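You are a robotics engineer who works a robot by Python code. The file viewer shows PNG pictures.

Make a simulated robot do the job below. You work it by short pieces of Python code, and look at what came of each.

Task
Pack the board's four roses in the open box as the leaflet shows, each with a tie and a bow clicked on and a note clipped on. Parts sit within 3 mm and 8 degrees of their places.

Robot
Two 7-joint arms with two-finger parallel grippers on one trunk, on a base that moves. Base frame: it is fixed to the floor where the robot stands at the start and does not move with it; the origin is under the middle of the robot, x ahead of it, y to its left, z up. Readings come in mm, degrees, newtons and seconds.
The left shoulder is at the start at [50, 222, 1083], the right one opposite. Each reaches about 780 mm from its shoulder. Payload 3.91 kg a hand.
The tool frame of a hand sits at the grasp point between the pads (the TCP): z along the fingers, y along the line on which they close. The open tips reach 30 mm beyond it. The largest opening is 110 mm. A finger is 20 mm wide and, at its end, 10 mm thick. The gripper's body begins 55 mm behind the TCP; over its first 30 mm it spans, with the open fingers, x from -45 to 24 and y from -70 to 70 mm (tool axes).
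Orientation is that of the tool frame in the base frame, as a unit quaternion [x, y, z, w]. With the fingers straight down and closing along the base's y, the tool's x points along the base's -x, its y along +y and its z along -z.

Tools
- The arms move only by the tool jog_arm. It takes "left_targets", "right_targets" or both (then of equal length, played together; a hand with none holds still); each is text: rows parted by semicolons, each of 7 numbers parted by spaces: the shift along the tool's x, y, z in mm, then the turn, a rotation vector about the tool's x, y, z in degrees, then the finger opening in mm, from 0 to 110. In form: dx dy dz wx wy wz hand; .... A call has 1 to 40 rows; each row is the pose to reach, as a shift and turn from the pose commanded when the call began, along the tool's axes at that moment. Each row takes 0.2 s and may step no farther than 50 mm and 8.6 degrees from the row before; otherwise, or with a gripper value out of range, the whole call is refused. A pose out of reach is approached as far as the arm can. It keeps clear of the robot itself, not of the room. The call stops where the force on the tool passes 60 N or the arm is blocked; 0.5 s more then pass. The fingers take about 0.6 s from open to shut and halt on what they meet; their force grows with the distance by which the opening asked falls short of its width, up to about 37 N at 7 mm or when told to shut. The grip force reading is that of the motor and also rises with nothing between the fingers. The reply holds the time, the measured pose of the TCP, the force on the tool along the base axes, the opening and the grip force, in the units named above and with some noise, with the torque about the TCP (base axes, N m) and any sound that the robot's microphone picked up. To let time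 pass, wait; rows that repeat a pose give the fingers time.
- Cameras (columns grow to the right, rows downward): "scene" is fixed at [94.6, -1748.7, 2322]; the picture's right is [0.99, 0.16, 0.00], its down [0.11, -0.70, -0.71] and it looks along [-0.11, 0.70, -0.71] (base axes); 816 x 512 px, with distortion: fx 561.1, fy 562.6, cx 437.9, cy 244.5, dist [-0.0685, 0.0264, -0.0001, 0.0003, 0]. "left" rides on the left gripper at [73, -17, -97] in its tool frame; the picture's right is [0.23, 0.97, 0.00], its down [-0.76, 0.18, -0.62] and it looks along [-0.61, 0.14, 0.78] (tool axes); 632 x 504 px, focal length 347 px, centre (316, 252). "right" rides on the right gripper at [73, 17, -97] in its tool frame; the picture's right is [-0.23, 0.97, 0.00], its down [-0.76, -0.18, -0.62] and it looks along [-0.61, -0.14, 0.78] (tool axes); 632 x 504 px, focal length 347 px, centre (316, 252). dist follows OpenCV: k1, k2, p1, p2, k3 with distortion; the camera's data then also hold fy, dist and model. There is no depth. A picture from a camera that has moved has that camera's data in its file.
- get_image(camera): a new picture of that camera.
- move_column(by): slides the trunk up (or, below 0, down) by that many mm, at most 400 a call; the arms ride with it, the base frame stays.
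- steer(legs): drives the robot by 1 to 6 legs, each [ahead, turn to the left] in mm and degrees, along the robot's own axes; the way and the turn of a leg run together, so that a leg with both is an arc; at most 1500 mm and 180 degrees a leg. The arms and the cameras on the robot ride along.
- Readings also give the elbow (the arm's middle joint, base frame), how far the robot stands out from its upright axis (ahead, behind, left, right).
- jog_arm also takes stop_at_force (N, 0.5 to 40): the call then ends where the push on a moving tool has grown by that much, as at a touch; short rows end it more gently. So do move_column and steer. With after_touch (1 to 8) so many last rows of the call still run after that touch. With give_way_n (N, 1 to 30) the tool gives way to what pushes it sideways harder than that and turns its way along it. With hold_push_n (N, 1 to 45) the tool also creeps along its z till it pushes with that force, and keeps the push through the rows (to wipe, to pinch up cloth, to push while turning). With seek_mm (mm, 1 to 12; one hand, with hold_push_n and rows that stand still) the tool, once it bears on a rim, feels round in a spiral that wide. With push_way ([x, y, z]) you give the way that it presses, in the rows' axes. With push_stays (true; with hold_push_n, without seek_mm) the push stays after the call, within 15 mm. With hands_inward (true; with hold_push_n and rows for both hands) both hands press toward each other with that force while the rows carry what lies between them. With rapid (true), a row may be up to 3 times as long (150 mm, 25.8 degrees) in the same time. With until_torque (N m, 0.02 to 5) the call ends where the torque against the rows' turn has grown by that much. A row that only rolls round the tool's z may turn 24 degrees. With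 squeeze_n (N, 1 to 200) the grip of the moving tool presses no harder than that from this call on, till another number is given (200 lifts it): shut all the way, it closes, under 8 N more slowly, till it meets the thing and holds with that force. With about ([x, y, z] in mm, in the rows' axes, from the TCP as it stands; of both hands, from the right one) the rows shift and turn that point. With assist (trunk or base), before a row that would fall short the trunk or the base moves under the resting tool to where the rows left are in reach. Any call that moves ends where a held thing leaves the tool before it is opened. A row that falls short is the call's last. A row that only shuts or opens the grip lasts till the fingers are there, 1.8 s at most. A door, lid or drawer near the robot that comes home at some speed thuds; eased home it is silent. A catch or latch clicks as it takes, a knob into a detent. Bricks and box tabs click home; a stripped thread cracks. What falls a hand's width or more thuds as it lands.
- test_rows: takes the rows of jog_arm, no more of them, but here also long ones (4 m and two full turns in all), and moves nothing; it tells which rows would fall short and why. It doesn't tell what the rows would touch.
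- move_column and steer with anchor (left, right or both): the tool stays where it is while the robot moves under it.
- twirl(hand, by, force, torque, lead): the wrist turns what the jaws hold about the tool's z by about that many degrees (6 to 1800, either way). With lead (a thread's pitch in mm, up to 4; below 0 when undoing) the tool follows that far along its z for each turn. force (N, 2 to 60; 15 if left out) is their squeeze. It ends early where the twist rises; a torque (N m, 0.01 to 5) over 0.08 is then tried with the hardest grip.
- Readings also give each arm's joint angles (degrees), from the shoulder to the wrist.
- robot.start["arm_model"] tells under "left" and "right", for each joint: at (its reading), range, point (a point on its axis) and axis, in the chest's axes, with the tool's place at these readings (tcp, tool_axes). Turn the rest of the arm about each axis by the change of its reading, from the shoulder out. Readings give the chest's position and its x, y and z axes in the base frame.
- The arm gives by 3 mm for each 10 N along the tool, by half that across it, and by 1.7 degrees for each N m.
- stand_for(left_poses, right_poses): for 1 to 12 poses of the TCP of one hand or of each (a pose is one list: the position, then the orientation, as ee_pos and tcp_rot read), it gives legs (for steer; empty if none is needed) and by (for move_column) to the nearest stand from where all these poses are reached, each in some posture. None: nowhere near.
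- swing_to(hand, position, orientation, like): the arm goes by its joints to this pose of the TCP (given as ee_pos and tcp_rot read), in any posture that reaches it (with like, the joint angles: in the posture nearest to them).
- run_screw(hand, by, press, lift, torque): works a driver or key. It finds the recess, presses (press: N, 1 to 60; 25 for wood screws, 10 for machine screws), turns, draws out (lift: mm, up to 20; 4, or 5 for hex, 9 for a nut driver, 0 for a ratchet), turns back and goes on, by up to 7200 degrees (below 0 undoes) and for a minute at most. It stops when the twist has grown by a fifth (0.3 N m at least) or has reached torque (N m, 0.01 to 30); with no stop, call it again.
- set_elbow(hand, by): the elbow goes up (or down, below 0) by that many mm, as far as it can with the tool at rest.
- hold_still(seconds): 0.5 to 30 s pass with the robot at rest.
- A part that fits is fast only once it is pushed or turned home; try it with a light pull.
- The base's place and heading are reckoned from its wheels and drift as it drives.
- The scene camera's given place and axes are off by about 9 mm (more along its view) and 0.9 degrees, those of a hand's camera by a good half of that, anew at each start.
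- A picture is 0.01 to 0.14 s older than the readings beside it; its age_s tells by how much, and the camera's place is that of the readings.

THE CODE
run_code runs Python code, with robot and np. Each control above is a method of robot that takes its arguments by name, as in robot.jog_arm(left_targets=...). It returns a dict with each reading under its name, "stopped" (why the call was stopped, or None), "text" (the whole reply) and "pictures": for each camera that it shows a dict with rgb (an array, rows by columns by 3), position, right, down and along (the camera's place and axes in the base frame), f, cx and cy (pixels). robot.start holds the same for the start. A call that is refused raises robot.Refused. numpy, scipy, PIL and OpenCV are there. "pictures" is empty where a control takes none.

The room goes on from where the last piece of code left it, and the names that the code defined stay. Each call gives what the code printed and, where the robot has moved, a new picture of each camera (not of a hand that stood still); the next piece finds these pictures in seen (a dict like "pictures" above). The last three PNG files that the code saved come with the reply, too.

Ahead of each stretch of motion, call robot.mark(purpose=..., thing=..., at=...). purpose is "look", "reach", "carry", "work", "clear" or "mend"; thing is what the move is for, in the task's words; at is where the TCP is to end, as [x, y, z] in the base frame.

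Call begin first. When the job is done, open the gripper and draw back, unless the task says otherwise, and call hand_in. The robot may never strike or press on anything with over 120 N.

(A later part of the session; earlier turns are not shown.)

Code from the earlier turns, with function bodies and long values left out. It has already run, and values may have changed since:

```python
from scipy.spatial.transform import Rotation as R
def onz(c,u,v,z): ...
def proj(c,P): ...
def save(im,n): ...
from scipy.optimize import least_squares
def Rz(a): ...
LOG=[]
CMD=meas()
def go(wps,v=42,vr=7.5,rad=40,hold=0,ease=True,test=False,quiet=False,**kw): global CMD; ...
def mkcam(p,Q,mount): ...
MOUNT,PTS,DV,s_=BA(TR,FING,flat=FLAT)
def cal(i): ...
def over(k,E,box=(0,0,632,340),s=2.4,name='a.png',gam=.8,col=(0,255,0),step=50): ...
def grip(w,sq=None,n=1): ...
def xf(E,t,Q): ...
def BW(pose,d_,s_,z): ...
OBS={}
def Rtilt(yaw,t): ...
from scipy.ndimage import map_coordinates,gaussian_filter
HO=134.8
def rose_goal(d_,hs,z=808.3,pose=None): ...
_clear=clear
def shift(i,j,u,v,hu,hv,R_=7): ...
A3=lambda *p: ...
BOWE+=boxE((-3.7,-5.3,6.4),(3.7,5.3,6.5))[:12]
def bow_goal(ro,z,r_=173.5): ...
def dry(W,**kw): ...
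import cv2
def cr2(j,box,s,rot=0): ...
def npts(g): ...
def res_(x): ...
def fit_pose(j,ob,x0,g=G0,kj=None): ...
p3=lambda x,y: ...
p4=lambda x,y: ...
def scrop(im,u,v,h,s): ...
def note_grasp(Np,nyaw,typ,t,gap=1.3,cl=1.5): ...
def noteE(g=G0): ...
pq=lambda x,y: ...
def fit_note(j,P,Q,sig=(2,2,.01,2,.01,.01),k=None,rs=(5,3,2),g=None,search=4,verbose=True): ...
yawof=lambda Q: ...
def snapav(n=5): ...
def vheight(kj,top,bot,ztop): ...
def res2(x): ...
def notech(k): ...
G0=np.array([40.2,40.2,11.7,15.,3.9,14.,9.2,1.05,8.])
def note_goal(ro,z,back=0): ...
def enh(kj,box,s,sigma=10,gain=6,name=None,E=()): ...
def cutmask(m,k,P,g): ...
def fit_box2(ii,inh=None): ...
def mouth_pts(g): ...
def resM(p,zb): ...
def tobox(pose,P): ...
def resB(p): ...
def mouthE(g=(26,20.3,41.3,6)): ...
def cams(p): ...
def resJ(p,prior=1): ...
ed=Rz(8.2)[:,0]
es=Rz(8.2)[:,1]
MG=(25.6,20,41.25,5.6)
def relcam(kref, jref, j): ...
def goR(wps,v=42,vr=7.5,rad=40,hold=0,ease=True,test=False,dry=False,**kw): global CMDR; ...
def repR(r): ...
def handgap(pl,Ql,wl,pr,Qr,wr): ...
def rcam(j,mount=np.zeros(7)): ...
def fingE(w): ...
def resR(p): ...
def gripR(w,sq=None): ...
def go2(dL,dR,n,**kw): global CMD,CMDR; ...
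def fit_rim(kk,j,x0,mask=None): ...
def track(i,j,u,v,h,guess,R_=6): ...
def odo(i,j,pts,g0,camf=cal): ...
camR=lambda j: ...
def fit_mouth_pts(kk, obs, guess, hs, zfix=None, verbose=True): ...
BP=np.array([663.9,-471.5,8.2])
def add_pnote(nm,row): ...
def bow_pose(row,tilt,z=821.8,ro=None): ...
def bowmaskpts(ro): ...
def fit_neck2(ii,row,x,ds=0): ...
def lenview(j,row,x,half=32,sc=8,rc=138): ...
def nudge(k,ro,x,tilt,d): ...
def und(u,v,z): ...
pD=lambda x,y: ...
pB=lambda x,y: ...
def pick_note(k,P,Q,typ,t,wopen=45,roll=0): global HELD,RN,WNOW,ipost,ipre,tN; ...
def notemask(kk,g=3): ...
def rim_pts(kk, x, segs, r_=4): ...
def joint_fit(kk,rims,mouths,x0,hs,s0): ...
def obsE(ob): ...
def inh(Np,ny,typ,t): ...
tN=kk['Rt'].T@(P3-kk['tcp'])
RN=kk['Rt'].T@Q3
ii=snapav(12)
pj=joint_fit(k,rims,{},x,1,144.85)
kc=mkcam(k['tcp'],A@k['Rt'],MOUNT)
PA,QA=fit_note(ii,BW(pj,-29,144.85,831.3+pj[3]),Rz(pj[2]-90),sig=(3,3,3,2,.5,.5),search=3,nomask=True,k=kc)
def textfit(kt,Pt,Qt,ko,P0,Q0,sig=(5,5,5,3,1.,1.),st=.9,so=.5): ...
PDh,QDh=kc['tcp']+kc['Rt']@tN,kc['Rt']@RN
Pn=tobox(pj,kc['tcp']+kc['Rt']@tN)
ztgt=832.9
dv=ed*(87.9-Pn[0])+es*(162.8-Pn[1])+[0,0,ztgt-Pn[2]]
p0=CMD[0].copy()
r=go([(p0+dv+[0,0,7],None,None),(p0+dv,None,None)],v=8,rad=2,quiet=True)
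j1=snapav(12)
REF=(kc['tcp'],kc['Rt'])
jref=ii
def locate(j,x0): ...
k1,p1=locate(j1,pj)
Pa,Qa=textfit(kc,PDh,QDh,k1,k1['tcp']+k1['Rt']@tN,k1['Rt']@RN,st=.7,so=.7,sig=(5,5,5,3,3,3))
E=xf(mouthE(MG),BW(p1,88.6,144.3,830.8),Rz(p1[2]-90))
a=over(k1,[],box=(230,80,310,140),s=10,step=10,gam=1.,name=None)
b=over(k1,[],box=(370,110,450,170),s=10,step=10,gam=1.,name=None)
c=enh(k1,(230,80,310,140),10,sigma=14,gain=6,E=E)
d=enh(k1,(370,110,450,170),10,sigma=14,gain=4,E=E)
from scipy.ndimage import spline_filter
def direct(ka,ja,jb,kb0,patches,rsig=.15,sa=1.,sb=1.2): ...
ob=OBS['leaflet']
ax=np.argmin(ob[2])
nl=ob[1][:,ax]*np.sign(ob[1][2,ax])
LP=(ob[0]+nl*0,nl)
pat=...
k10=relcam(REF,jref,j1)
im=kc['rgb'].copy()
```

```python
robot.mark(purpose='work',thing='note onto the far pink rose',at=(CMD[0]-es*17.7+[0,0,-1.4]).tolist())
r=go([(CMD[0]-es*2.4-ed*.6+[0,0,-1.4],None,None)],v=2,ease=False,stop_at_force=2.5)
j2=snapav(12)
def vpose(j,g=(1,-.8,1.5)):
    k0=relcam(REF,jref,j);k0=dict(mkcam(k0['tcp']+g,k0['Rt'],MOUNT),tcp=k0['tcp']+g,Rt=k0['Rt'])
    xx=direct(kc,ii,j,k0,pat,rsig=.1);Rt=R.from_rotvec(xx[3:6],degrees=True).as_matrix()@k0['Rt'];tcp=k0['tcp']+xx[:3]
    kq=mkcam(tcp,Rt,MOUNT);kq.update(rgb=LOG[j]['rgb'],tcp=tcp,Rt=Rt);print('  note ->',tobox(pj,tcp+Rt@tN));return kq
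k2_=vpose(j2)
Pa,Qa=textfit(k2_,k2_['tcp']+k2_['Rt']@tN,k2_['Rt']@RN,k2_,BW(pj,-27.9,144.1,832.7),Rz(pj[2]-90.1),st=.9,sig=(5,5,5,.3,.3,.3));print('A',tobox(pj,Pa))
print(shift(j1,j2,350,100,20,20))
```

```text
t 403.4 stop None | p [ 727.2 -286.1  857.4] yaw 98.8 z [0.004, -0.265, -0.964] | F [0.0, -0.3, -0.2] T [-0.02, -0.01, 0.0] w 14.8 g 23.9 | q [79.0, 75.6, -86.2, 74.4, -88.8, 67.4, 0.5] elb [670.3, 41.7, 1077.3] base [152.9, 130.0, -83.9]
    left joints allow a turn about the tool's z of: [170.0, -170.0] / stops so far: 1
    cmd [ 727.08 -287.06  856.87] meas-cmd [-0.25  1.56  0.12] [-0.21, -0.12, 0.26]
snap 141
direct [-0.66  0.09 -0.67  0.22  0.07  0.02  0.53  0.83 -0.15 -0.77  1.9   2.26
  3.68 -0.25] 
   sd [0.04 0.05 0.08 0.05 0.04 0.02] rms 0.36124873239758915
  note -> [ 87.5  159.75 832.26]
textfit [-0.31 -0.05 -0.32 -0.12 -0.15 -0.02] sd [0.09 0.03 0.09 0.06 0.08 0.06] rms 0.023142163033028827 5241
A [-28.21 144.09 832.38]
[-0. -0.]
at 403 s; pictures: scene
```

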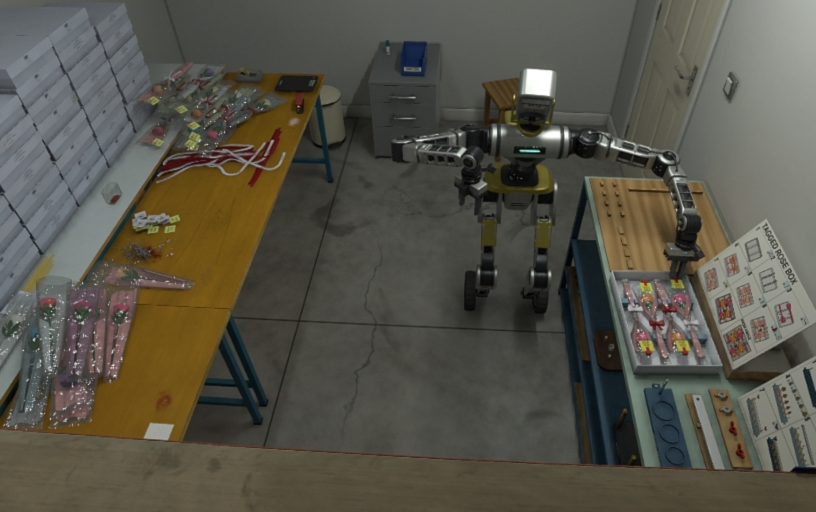

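```python
r=go([(CMD[0]-es*1.5+[0,0,.4],None,None),(CMD[0]-es*5+ed*.2+[0,0,.4],None,None)],v=2,rad=.5,ease=False,stop_at_force=2.5)
j3=snapav(12);k3_=vpose(j3,(.4,-.7,.8))
def rosepos(kq,kr=None):
    # shift of the far pink rose's paper edge against picture j1
    kr=kr or kr1;out=[]
    for poly,z in (([(270,18),(300,28),(298,44),(268,34)],824),([(412,60),(430,62),(428,80),(410,80)],822),([(340,5),(405,5),(400,28),(345,22)],822)):
        m=np.zeros((504,632),np.uint8);cv2.fillPoly(m,[np.int32(poly)],1);vv,uu=np.nonzero(m);P=np.array([onz(kr,a,b,z) for a,b in zip(uu,vv)])
        ch=lambda kk:gaussian_filter(kk['rgb'][...,0].astype(float)-kk['rgb'][...,1],1.);a=ch(kr)[vv,uu];b=ch(kq);sc=[]
        dd=np.arange(-5,5.01,.1)
        for t in dd:
            uv=proj(kq,P+es*t);sc.append(np.corrcoef(a,map_coordinates(b,[uv[:,1],uv[:,0]],order=1))[0,1])
        out.append((round(float(dd[np.argmax(sc)]),1),round(float(max(sc)),2)))
    return out
kr1=vpose(j1);print('rose shift along s',rosepos(k2_),rosepos(k3_),shift(j1,j3,350,100,20,20))
E=xf(mouthE(MG),BW(pj,88.4,144.3,830.8),Rz(pj[2]-90))
save(np.vstack([enh(k3_,(220,60,460,200),6,sigma=12,gain=7,E=E),over(k3_,[],box=(220,0,460,140),s=6,step=10,gam=1.,name=None)]),'a.png')
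```

```text
t 404.3 stop None | p [ 728.6 -293.3  859. ] yaw 98.7 z [-0.001, -0.256, -0.967] | F [0.7, -0.6, 0.0] T [0.0, 0.01, 0.03] w 14.8 g 24.1 | q [79.3, 74.2, -86.0, 72.5, -88.8, 68.4, -0.1] elb [664.0, 34.4, 1076.8] base [152.9, 130.0, -83.9]
    left joints allow a turn about the tool's z of: [170.0, -170.0] / stops so far: 1
    cmd [ 727.99 -291.97  857.27] meas-cmd [ 0.08 -0.46  1.39] [0.28, 0.05, 0.19]
snap 142
direct [-0.05 -0.42  0.31  0.48  0.11 -0.05  0.9   0.9   0.15 -0.71  1.99  2.21
  3.41 -2.62] 
   sd [0.03 0.07 0.07 0.05 0.03 0.02] rms 0.38254068825866816
  note -> [ 87.62 154.46 832.85]
direct [-0.05  0.01  0.    0.22  0.08  0.03  0.96  1.22 -0.49 -0.91  2.3   2.74
  3.62 -0.11] 
   sd [0.04 0.05 0.07 0.05 0.04 0.02] rms 0.3215327252844559
  note -> [ 88.7  161.98 834.33]
rose shift along s [(-0.3, 1.0), (-0.2, 1.0), (-0.1, 0.99)] [(-1.3, 0.99), (-0.9, 0.94), (-0.8, 0.95)] [-0.01 -0.  ]
at 404 s; pictures: scene, left, a.png
```

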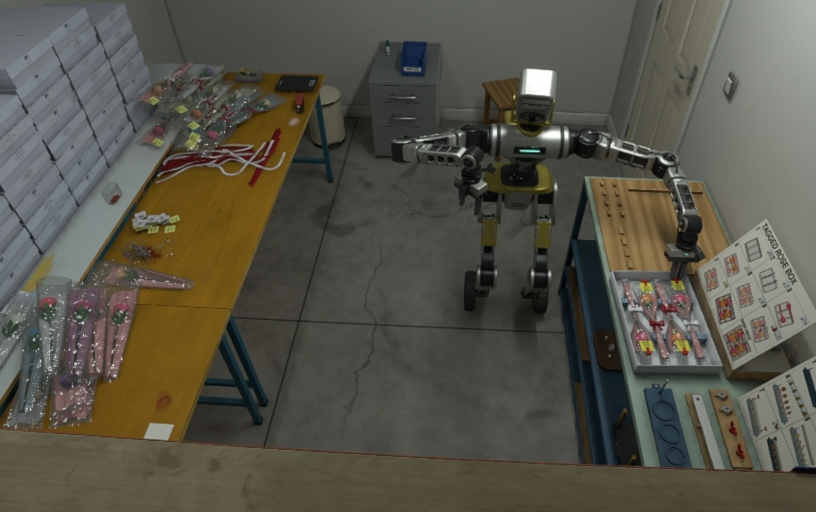

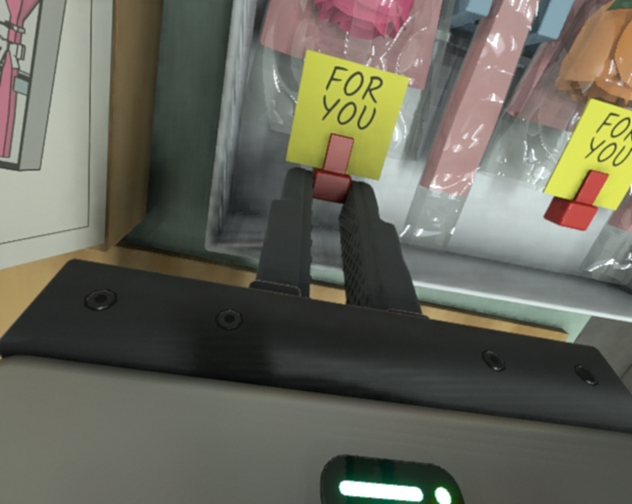

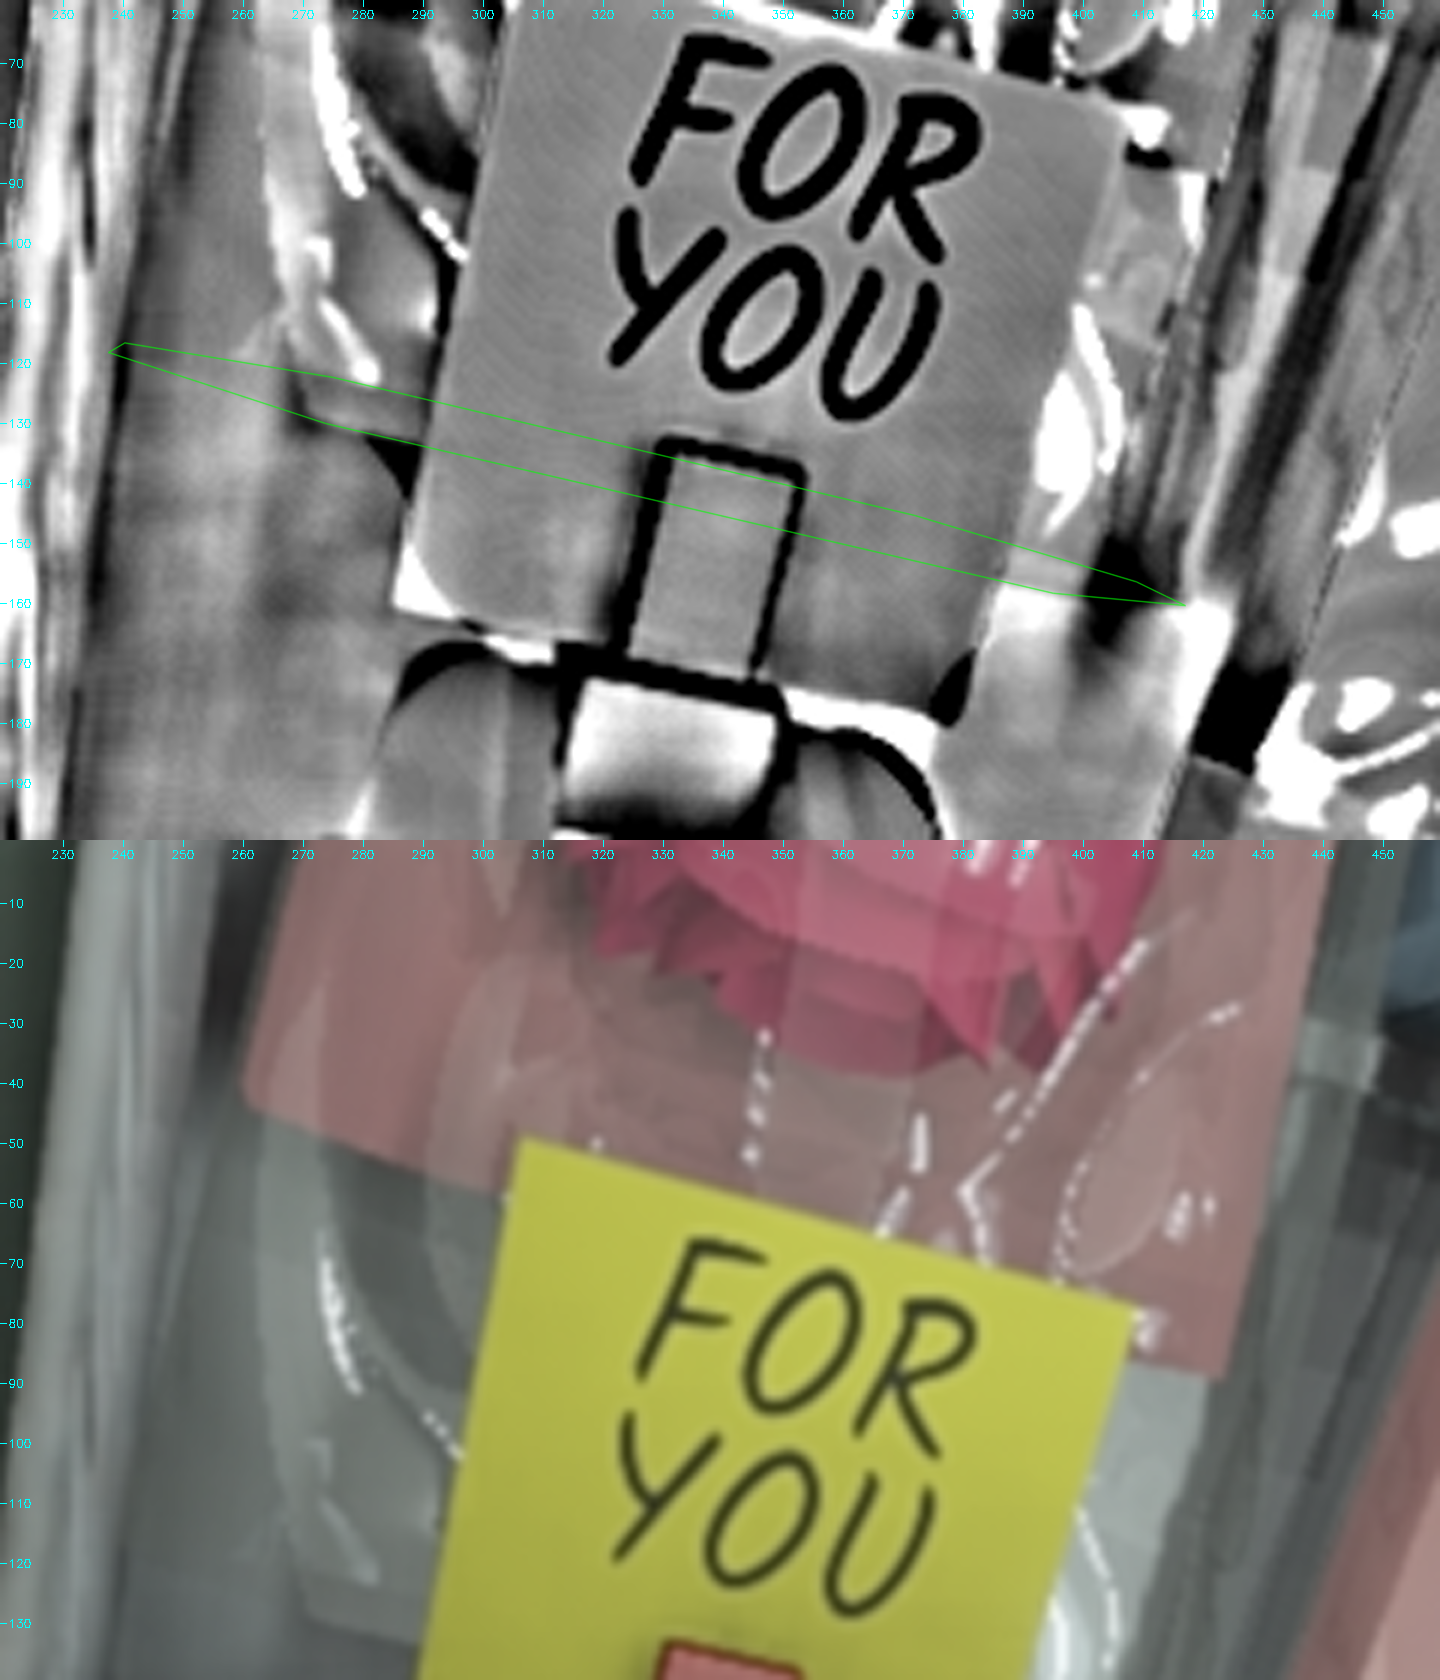

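```python
r=go([(CMD[0]-es*10.0+ed*.2,None,None)],v=2,ease=False,stop_at_force=2.5)
j4=snapav(12)
pat_old=pat;pat=[p_ for i,p_ in enumerate(pat_old) if i not in(7,)]
k4_=vpose(j4,(.3,-1.1,1.1));print(shift(j1,j4,350,100,20,20))
E=xf(mouthE(MG),BW(pj,88.4,144.3,830.8),Rz(pj[2]-90))
save(np.vstack([enh(k4_,(220,100,460,220),6,sigma=12,gain=7),enh(k4_,(220,100,460,220),6,sigma=12,gain=7,E=E)]),'a.png')
```

```text
t 405.8 stop None | p [ 730.  -302.1  858. ] yaw 98.7 z [-0.001, -0.256, -0.967] | F [0.6, 0.6, -0.6] T [-0.02, -0.02, -0.02] w 14.8 g 24.6 | q [79.4, 72.1, -85.8, 69.4, -88.6, 68.7, -1.1] elb [665.1, 25.4, 1074.4] base [152.9, 130.0, -83.9]
    left joints allow a turn about the tool's z of: [170.0, -170.0] / stops so far: 1
    cmd [ 729.62 -301.84  857.27] meas-cmd [0.48 0.7  0.82] [0.31, 0.07, 0.23]
snap 143
direct [ 0.66  0.49 -0.17  0.33 -0.   -0.13  0.36  0.25  1.11 -1.67  1.25  0.75
  2.67] 
   sd [0.03 0.09 0.07 0.05 0.03 0.02] rms 0.4466841171884709
  note -> [ 88.5  144.81 832.71]
[-0.01 -0.  ]
at 406 s; pictures: scene, left, a.png
```

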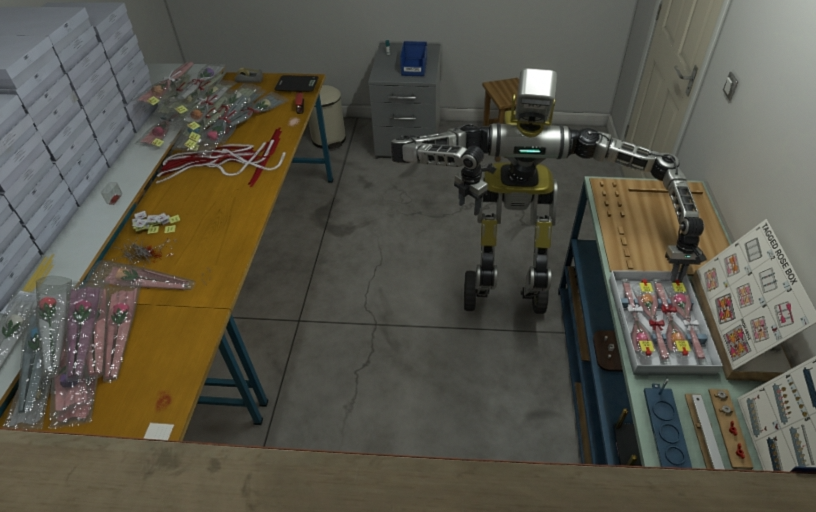

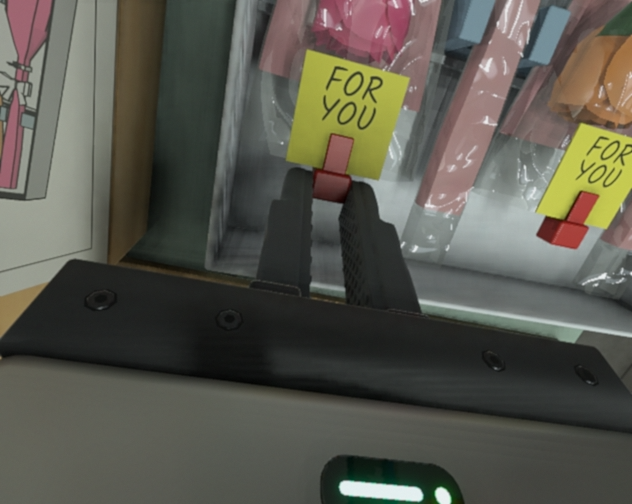

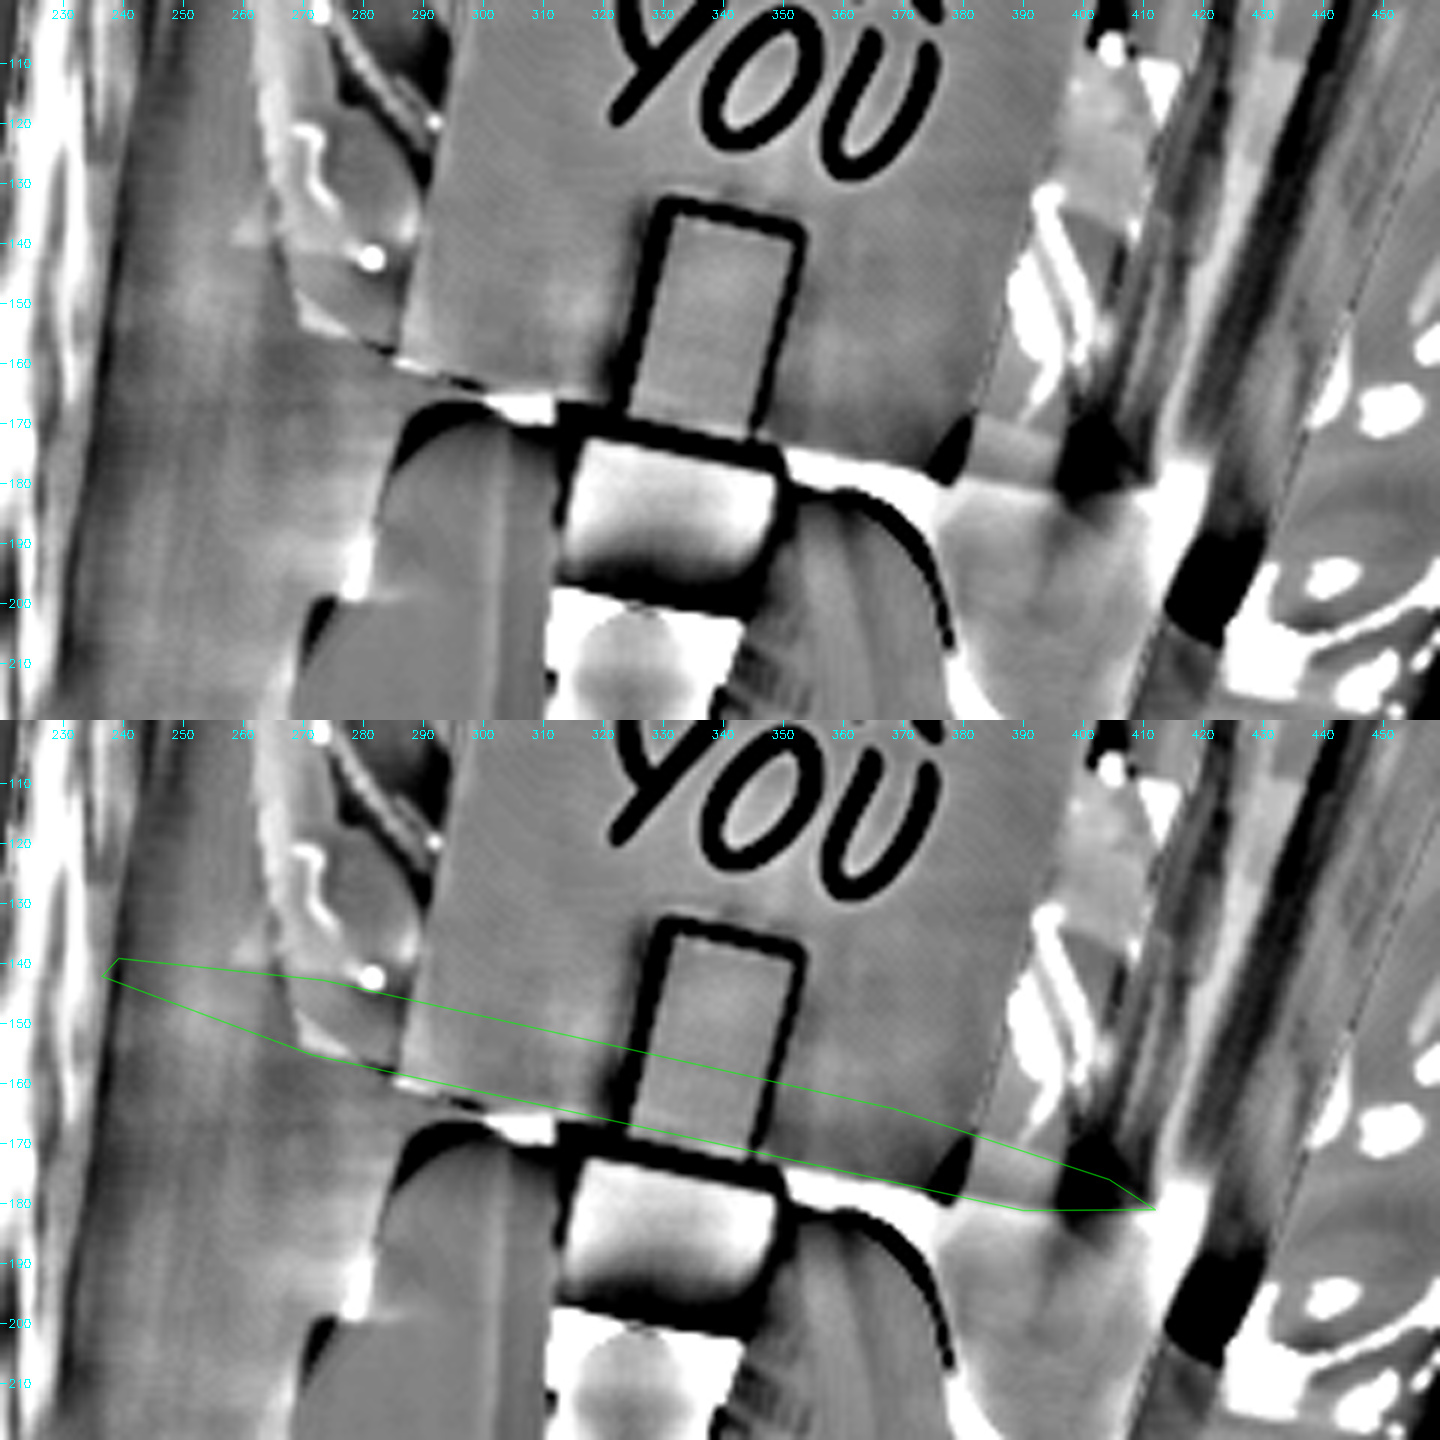

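```python
r=go([(CMD[0]-es*.8,None,None)],v=1,ease=False,stop_at_force=2.5)
j5=snapav(12)
k5_=vpose(j5,(.9,-.6,.9));print('note in hand',shift(j1,j5,350,100,20,20))
for nm,uv in (('rose paper',(272,62)),('rose bloom',(362,25)),('rack',(465,35)),('note A',(600,165)),('leaflet',(25,150))):print(nm,shift(j4,j5,*uv,12,14))
E=xf(mouthE(MG),BW(pj,88.4,144.3,830.8),Rz(pj[2]-90))
save(np.vstack([enh(k5_,(220,120,460,200),6,sigma=12,gain=7),enh(k5_,(220,120,460,200),6,sigma=12,gain=7,E=E)]),'a.png')
```

```text
t 406.4 stop None | p [ 729.4 -303.7  857.7] yaw 98.7 z [0.001, -0.257, -0.966] | F [-0.6, 0.2, 0.1] T [-0.01, 0.02, 0.0] w 14.8 g 24.4 | q [79.5, 71.8, -85.7, 69.2, -88.6, 68.8, -1.1] elb [664.9, 27.3, 1076.2] base [152.9, 130.0, -83.9]
    left joints allow a turn about the tool's z of: [170.0, -170.0] / stops so far: 1
    cmd [ 729.73 -302.63  857.27] meas-cmd [-0.31 -0.12  0.29] [0.26, 0.08, 0.2]
snap 144
direct [-0.54 -0.86 -0.01  0.34  0.02 -0.14  0.17  0.04  1.45 -1.77  1.14  0.49
  2.76] 
   sd [0.03 0.09 0.07 0.05 0.03 0.02] rms 0.43944305231058195
  note -> [ 87.78 143.26 832.67]
note in hand [-0.01 -0.01]
rose paper [-0.93  1.71]
rose bloom [-1.1   0.97]
rack [-3.07  3.47]
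note A [-3.18  2.87]
leaflet [-2.02  2.85]
at 406 s; pictures: scene, a.png
```

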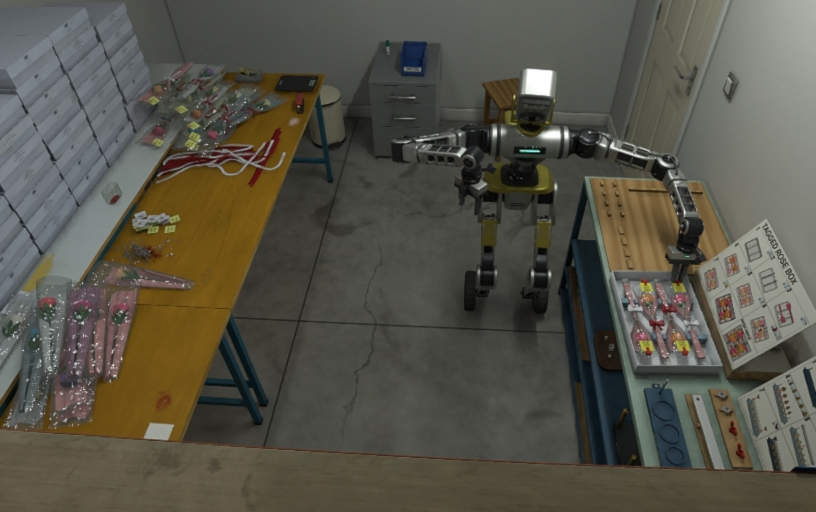

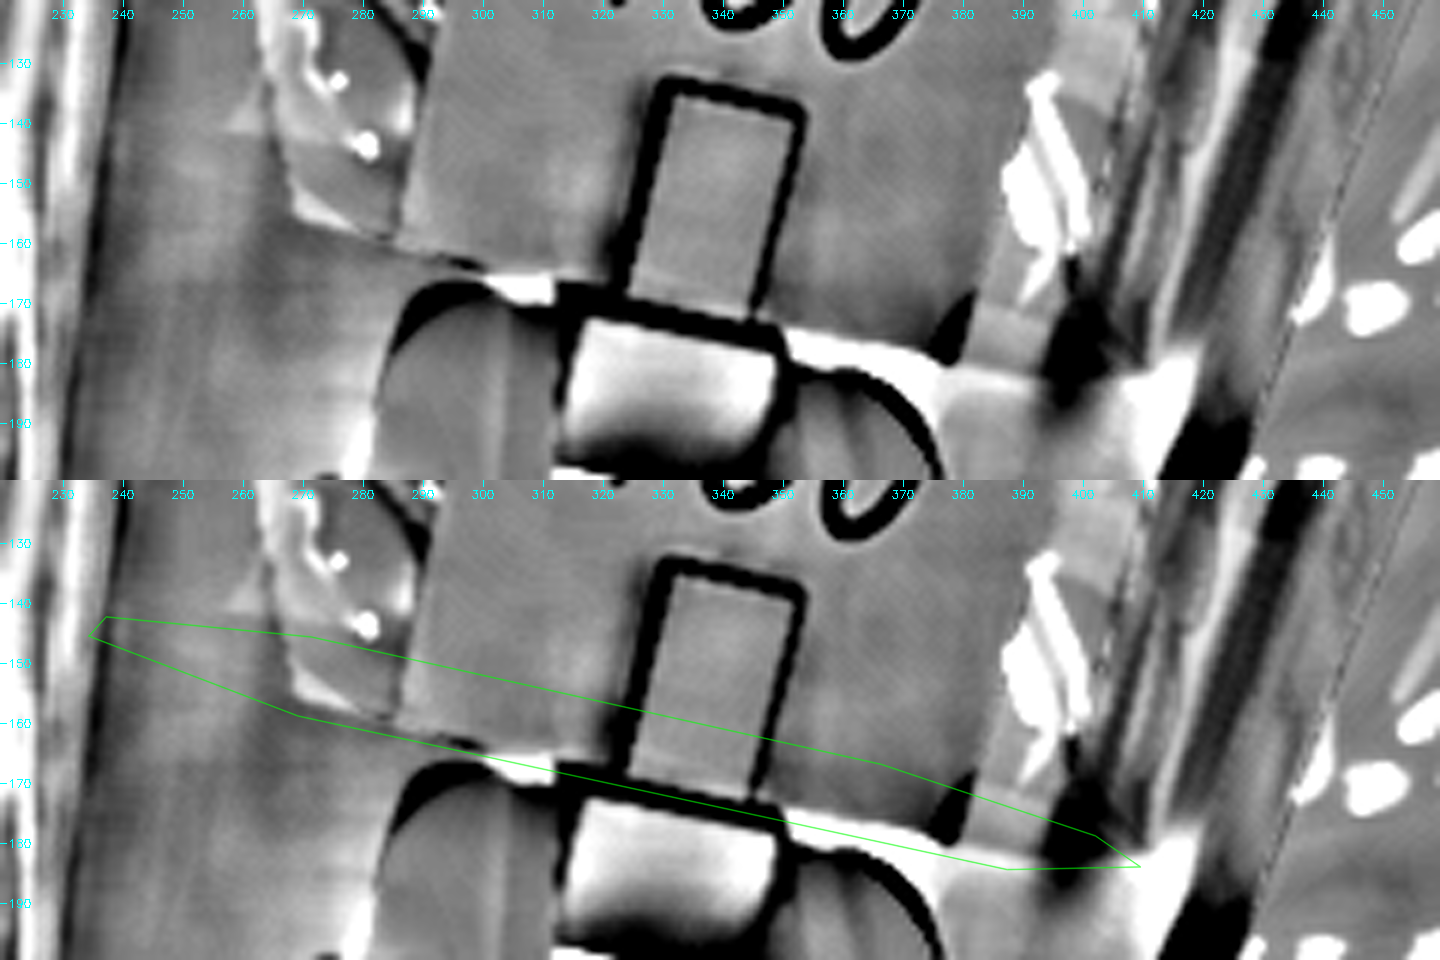

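```python
pF=BW(pj,25,120,965);QF=Rtilt(98.2,36)
robot.mark(purpose='clear',thing='note on the far pink rose',at=pF.tolist())
r=grip(28);HELD=None
j6=snapav(8);print('note',shift(j5,j6,350,100,20,20),'rose',shift(j5,j6,362,25,12,14),'A',shift(j5,j6,600,165,12,14))
W=[(CMD[0]+es*4+[0,0,28],None,30),(pF,QF,60)]
dry(W,rad=25);_clear(W,rad=25,skip=('table',))
_=over(cal(j6),[],box=(230,30,440,230),s=4.5,step=20)
```

```text
t 407.4 stop None | p [ 729.3 -303.8  857.8] yaw 98.7 z [0.001, -0.257, -0.966] | F [0.3, -0.3, 0.4] T [0.01, 0.0, 0.0] w 28.0 g 0.0 | q [79.5, 71.8, -85.7, 69.2, -88.7, 68.7, -1.1] elb [664.9, 27.3, 1076.2] base [152.9, 130.0, -83.9]
    left joints allow a turn about the tool's z of: [170.0, -170.0] / stops so far: 1
snap 145
note [-0.11  0.08] rose [-0.36 -0.09] A [-0.37 -0.11]
6 rows; last 69.23 68.04 -90.42 2.02 20.96 0.73 60.00
every row is in reach
clearance {'hand-placed1_0': (9.7, 0.08), 'hand-box far': (19.7, 0.08), 'hand-placed3_5': (31.8, 0.08)}
at 407 s; pictures: scene, left, a.png
```

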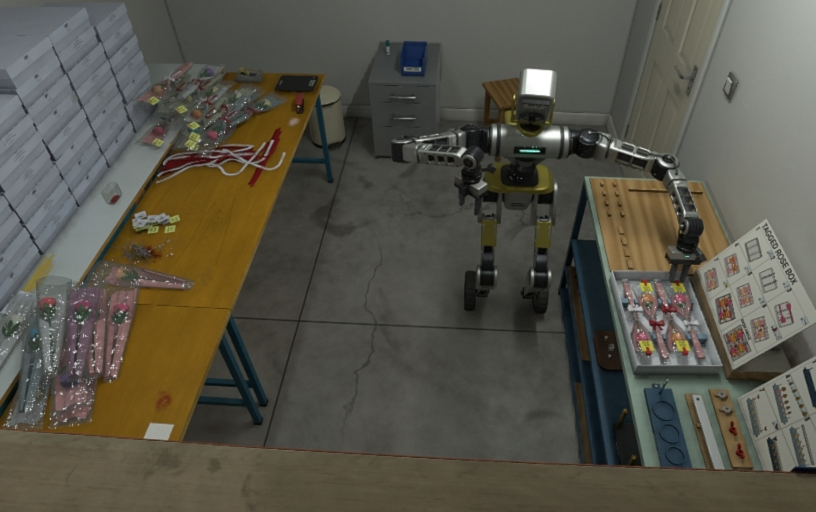

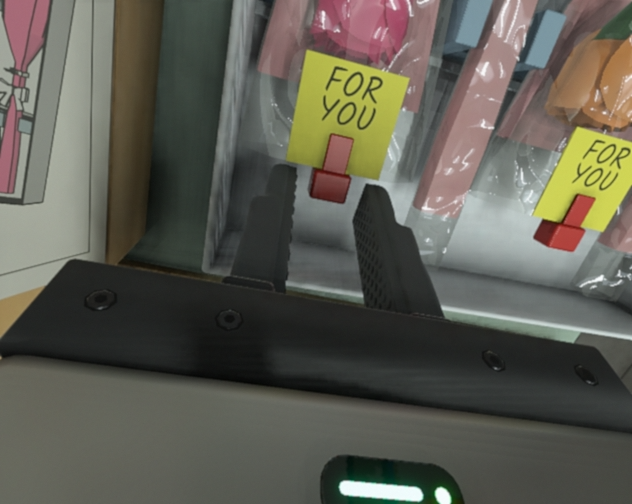

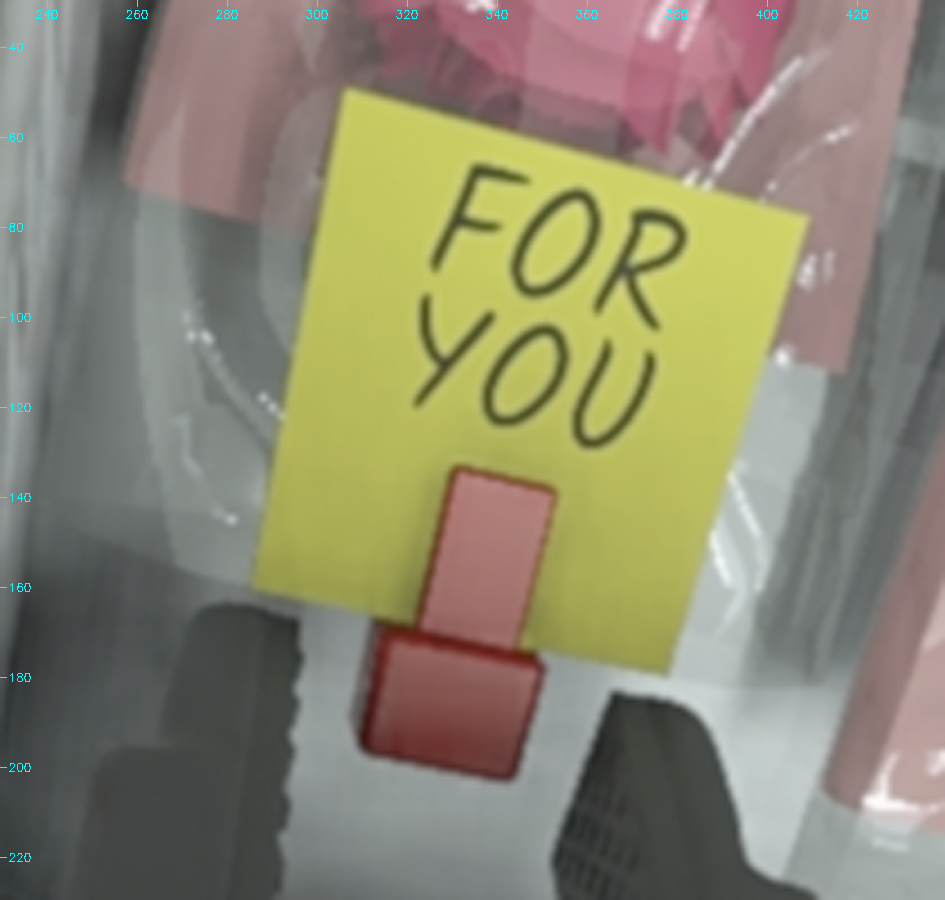

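```python
r=go(W,rad=25,v=32,vr=6,test=True)
jF=snapav(12);kF=cal(jF)
BP_old=BP.copy();BP=np.array([*pj[:3]])
x=fit_box2(jF);print(x)
_=over(kF,[],box=(60,0,632,300),s=3,step=20,gam=.9,name='a.png')
```

```text
t 409.9 stop None | p [ 672.1 -355.7  966.6] yaw 98.1 z [0.086, -0.58, -0.81] | F [-0.5, 0.5, 0.4] T [0.02, 0.01, -0.01] w 59.9 g 0.1 | q [85.4, 75.4, -79.5, 88.6, -101.5, 61.4, 17.0] elb [668.3, 40.6, 1089.6] base [152.9, 130.0, -83.9]
    left joints allow a turn about the tool's z of: [190.0, -150.0] / stops so far: 1
    cmd [ 672.28 -354.51  965.  ] meas-cmd [-0.35 -0.65  1.39] [0.04, -0.13, 0.06]
snap 146
edgefit [664.11, -477.72, 8.22, 0.83] n {0: 58, 1: 85, 2: 5, 3: 12, 4: 6, 5: 3, 10: 3, 11: 3, 13: 6, 14: 3, 15: 3, 16: 3, 17: 2, 18: 2, 19: 3, 20: 6, 21: 1, 30: 3, 34: 2, 36: 5, 38: 3, 39: 3, 40: 4, 41: 6} med px 0.19
[ 664.11 -477.72    8.22    0.83]
at 410 s; pictures: scene, left, a.png
```

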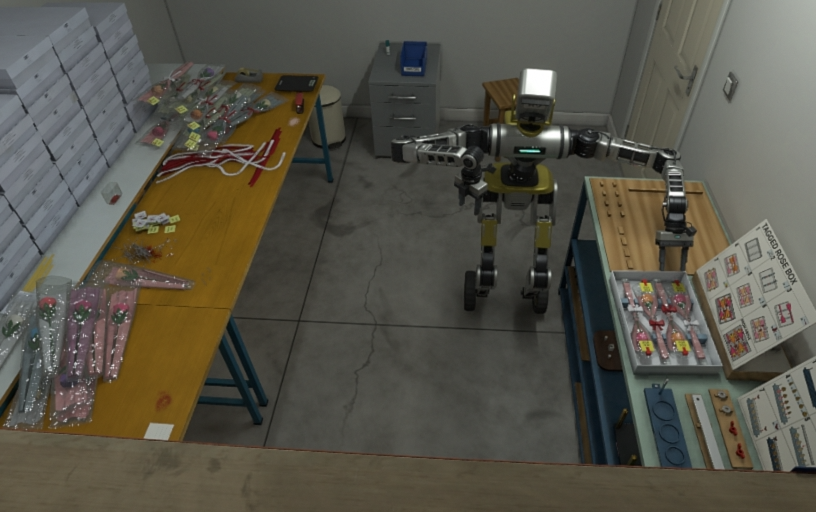

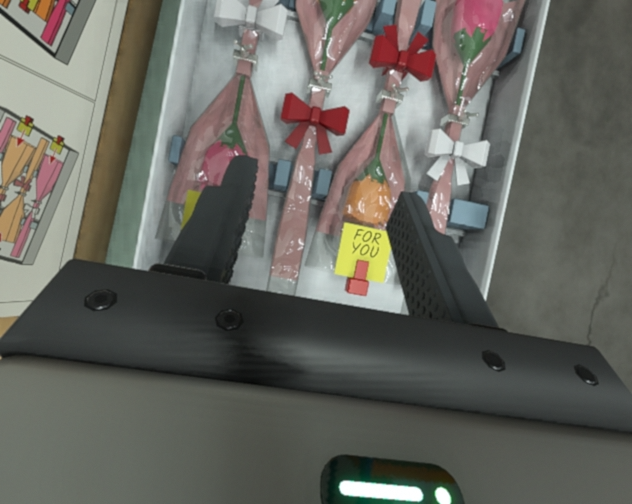

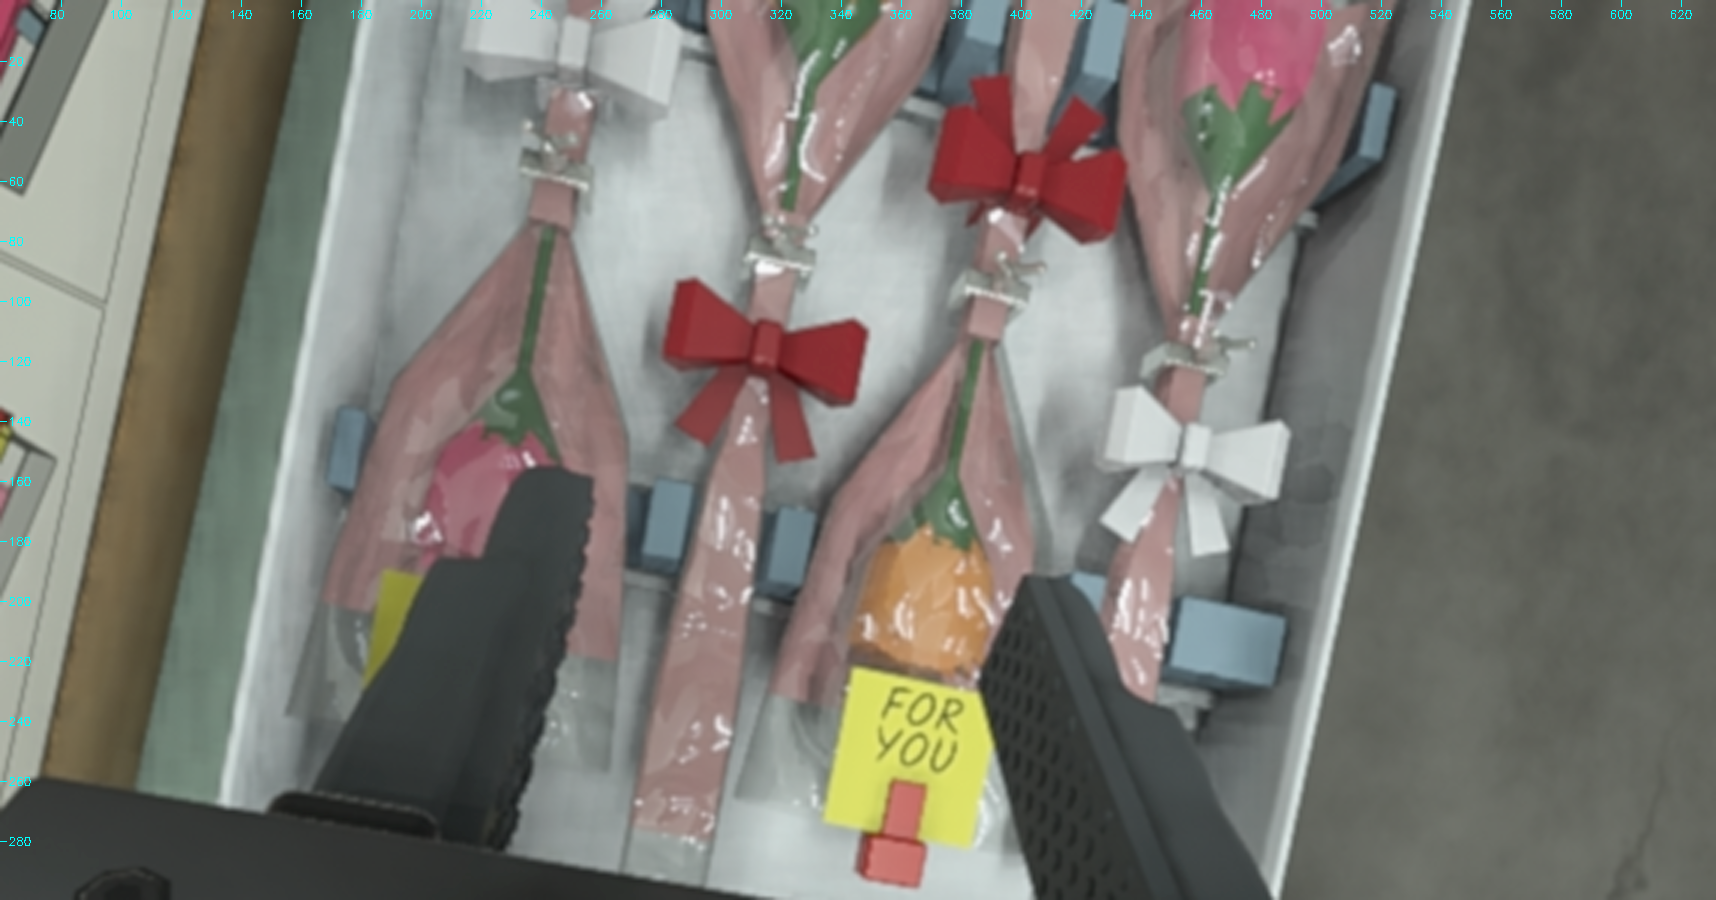

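```python
rows4=((87,1),(29,-1),(-29,1),(-87,-1))
a=np.hstack([lenview(jF,row,x,half=24,sc=9,rc=138) for row in rows4])
ims=[]
for row in rows4:
    t,Q=rose_goal(*row,810.3+x[3],x[:3]);ro=(t,Q);E=xf(BOWE,*bow_goal(ro,820.5+x[3],171.5));u,v=proj(kF,t+Q@[171.5,0,8])[0].round().astype(int);v=max(v,43)
    ims.append(cv2.resize(over(kF,E,box=(u-43,v-43,u+43,v+43),s=5,step=20,name=None),(432,432)))
save(np.vstack([a,np.hstack(ims)]),'a.png')
Pa,Qa=fit_note(jF,BW(x,-29,144.85,831.8+x[3]),Rz(x[2]-90),sig=(3,3,.5,2,.5,.5),search=2);print('note A',tobox(x,Pa),R.from_matrix(Qa).as_euler('ZYX',degrees=True))
for nm,uv,z in [('D mouth far corner',(155.3,237.3),816.4),('D mouth near corner',(263,256),816.4),('A mouth far corner',(305,264.5),816.4)]:print(nm,tobox(x,onz(kF,*uv,z+x[3])))
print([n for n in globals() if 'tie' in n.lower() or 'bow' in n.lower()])
im=seen['scene']['rgb'];save(cv2.resize(im[255:385,595:735],None,fx=9,fy=9,interpolation=cv2.INTER_CUBIC),'b.png')
```

```text
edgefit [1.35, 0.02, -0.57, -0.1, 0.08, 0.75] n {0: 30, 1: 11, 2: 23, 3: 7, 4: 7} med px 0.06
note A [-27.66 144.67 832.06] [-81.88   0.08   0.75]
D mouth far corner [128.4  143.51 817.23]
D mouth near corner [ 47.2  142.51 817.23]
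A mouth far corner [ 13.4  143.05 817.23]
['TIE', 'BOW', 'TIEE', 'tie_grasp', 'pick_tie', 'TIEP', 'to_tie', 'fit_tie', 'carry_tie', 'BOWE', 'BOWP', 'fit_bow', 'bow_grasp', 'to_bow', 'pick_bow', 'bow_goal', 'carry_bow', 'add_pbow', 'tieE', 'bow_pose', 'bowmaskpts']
at 410 s; pictures: a.png, b.png
```

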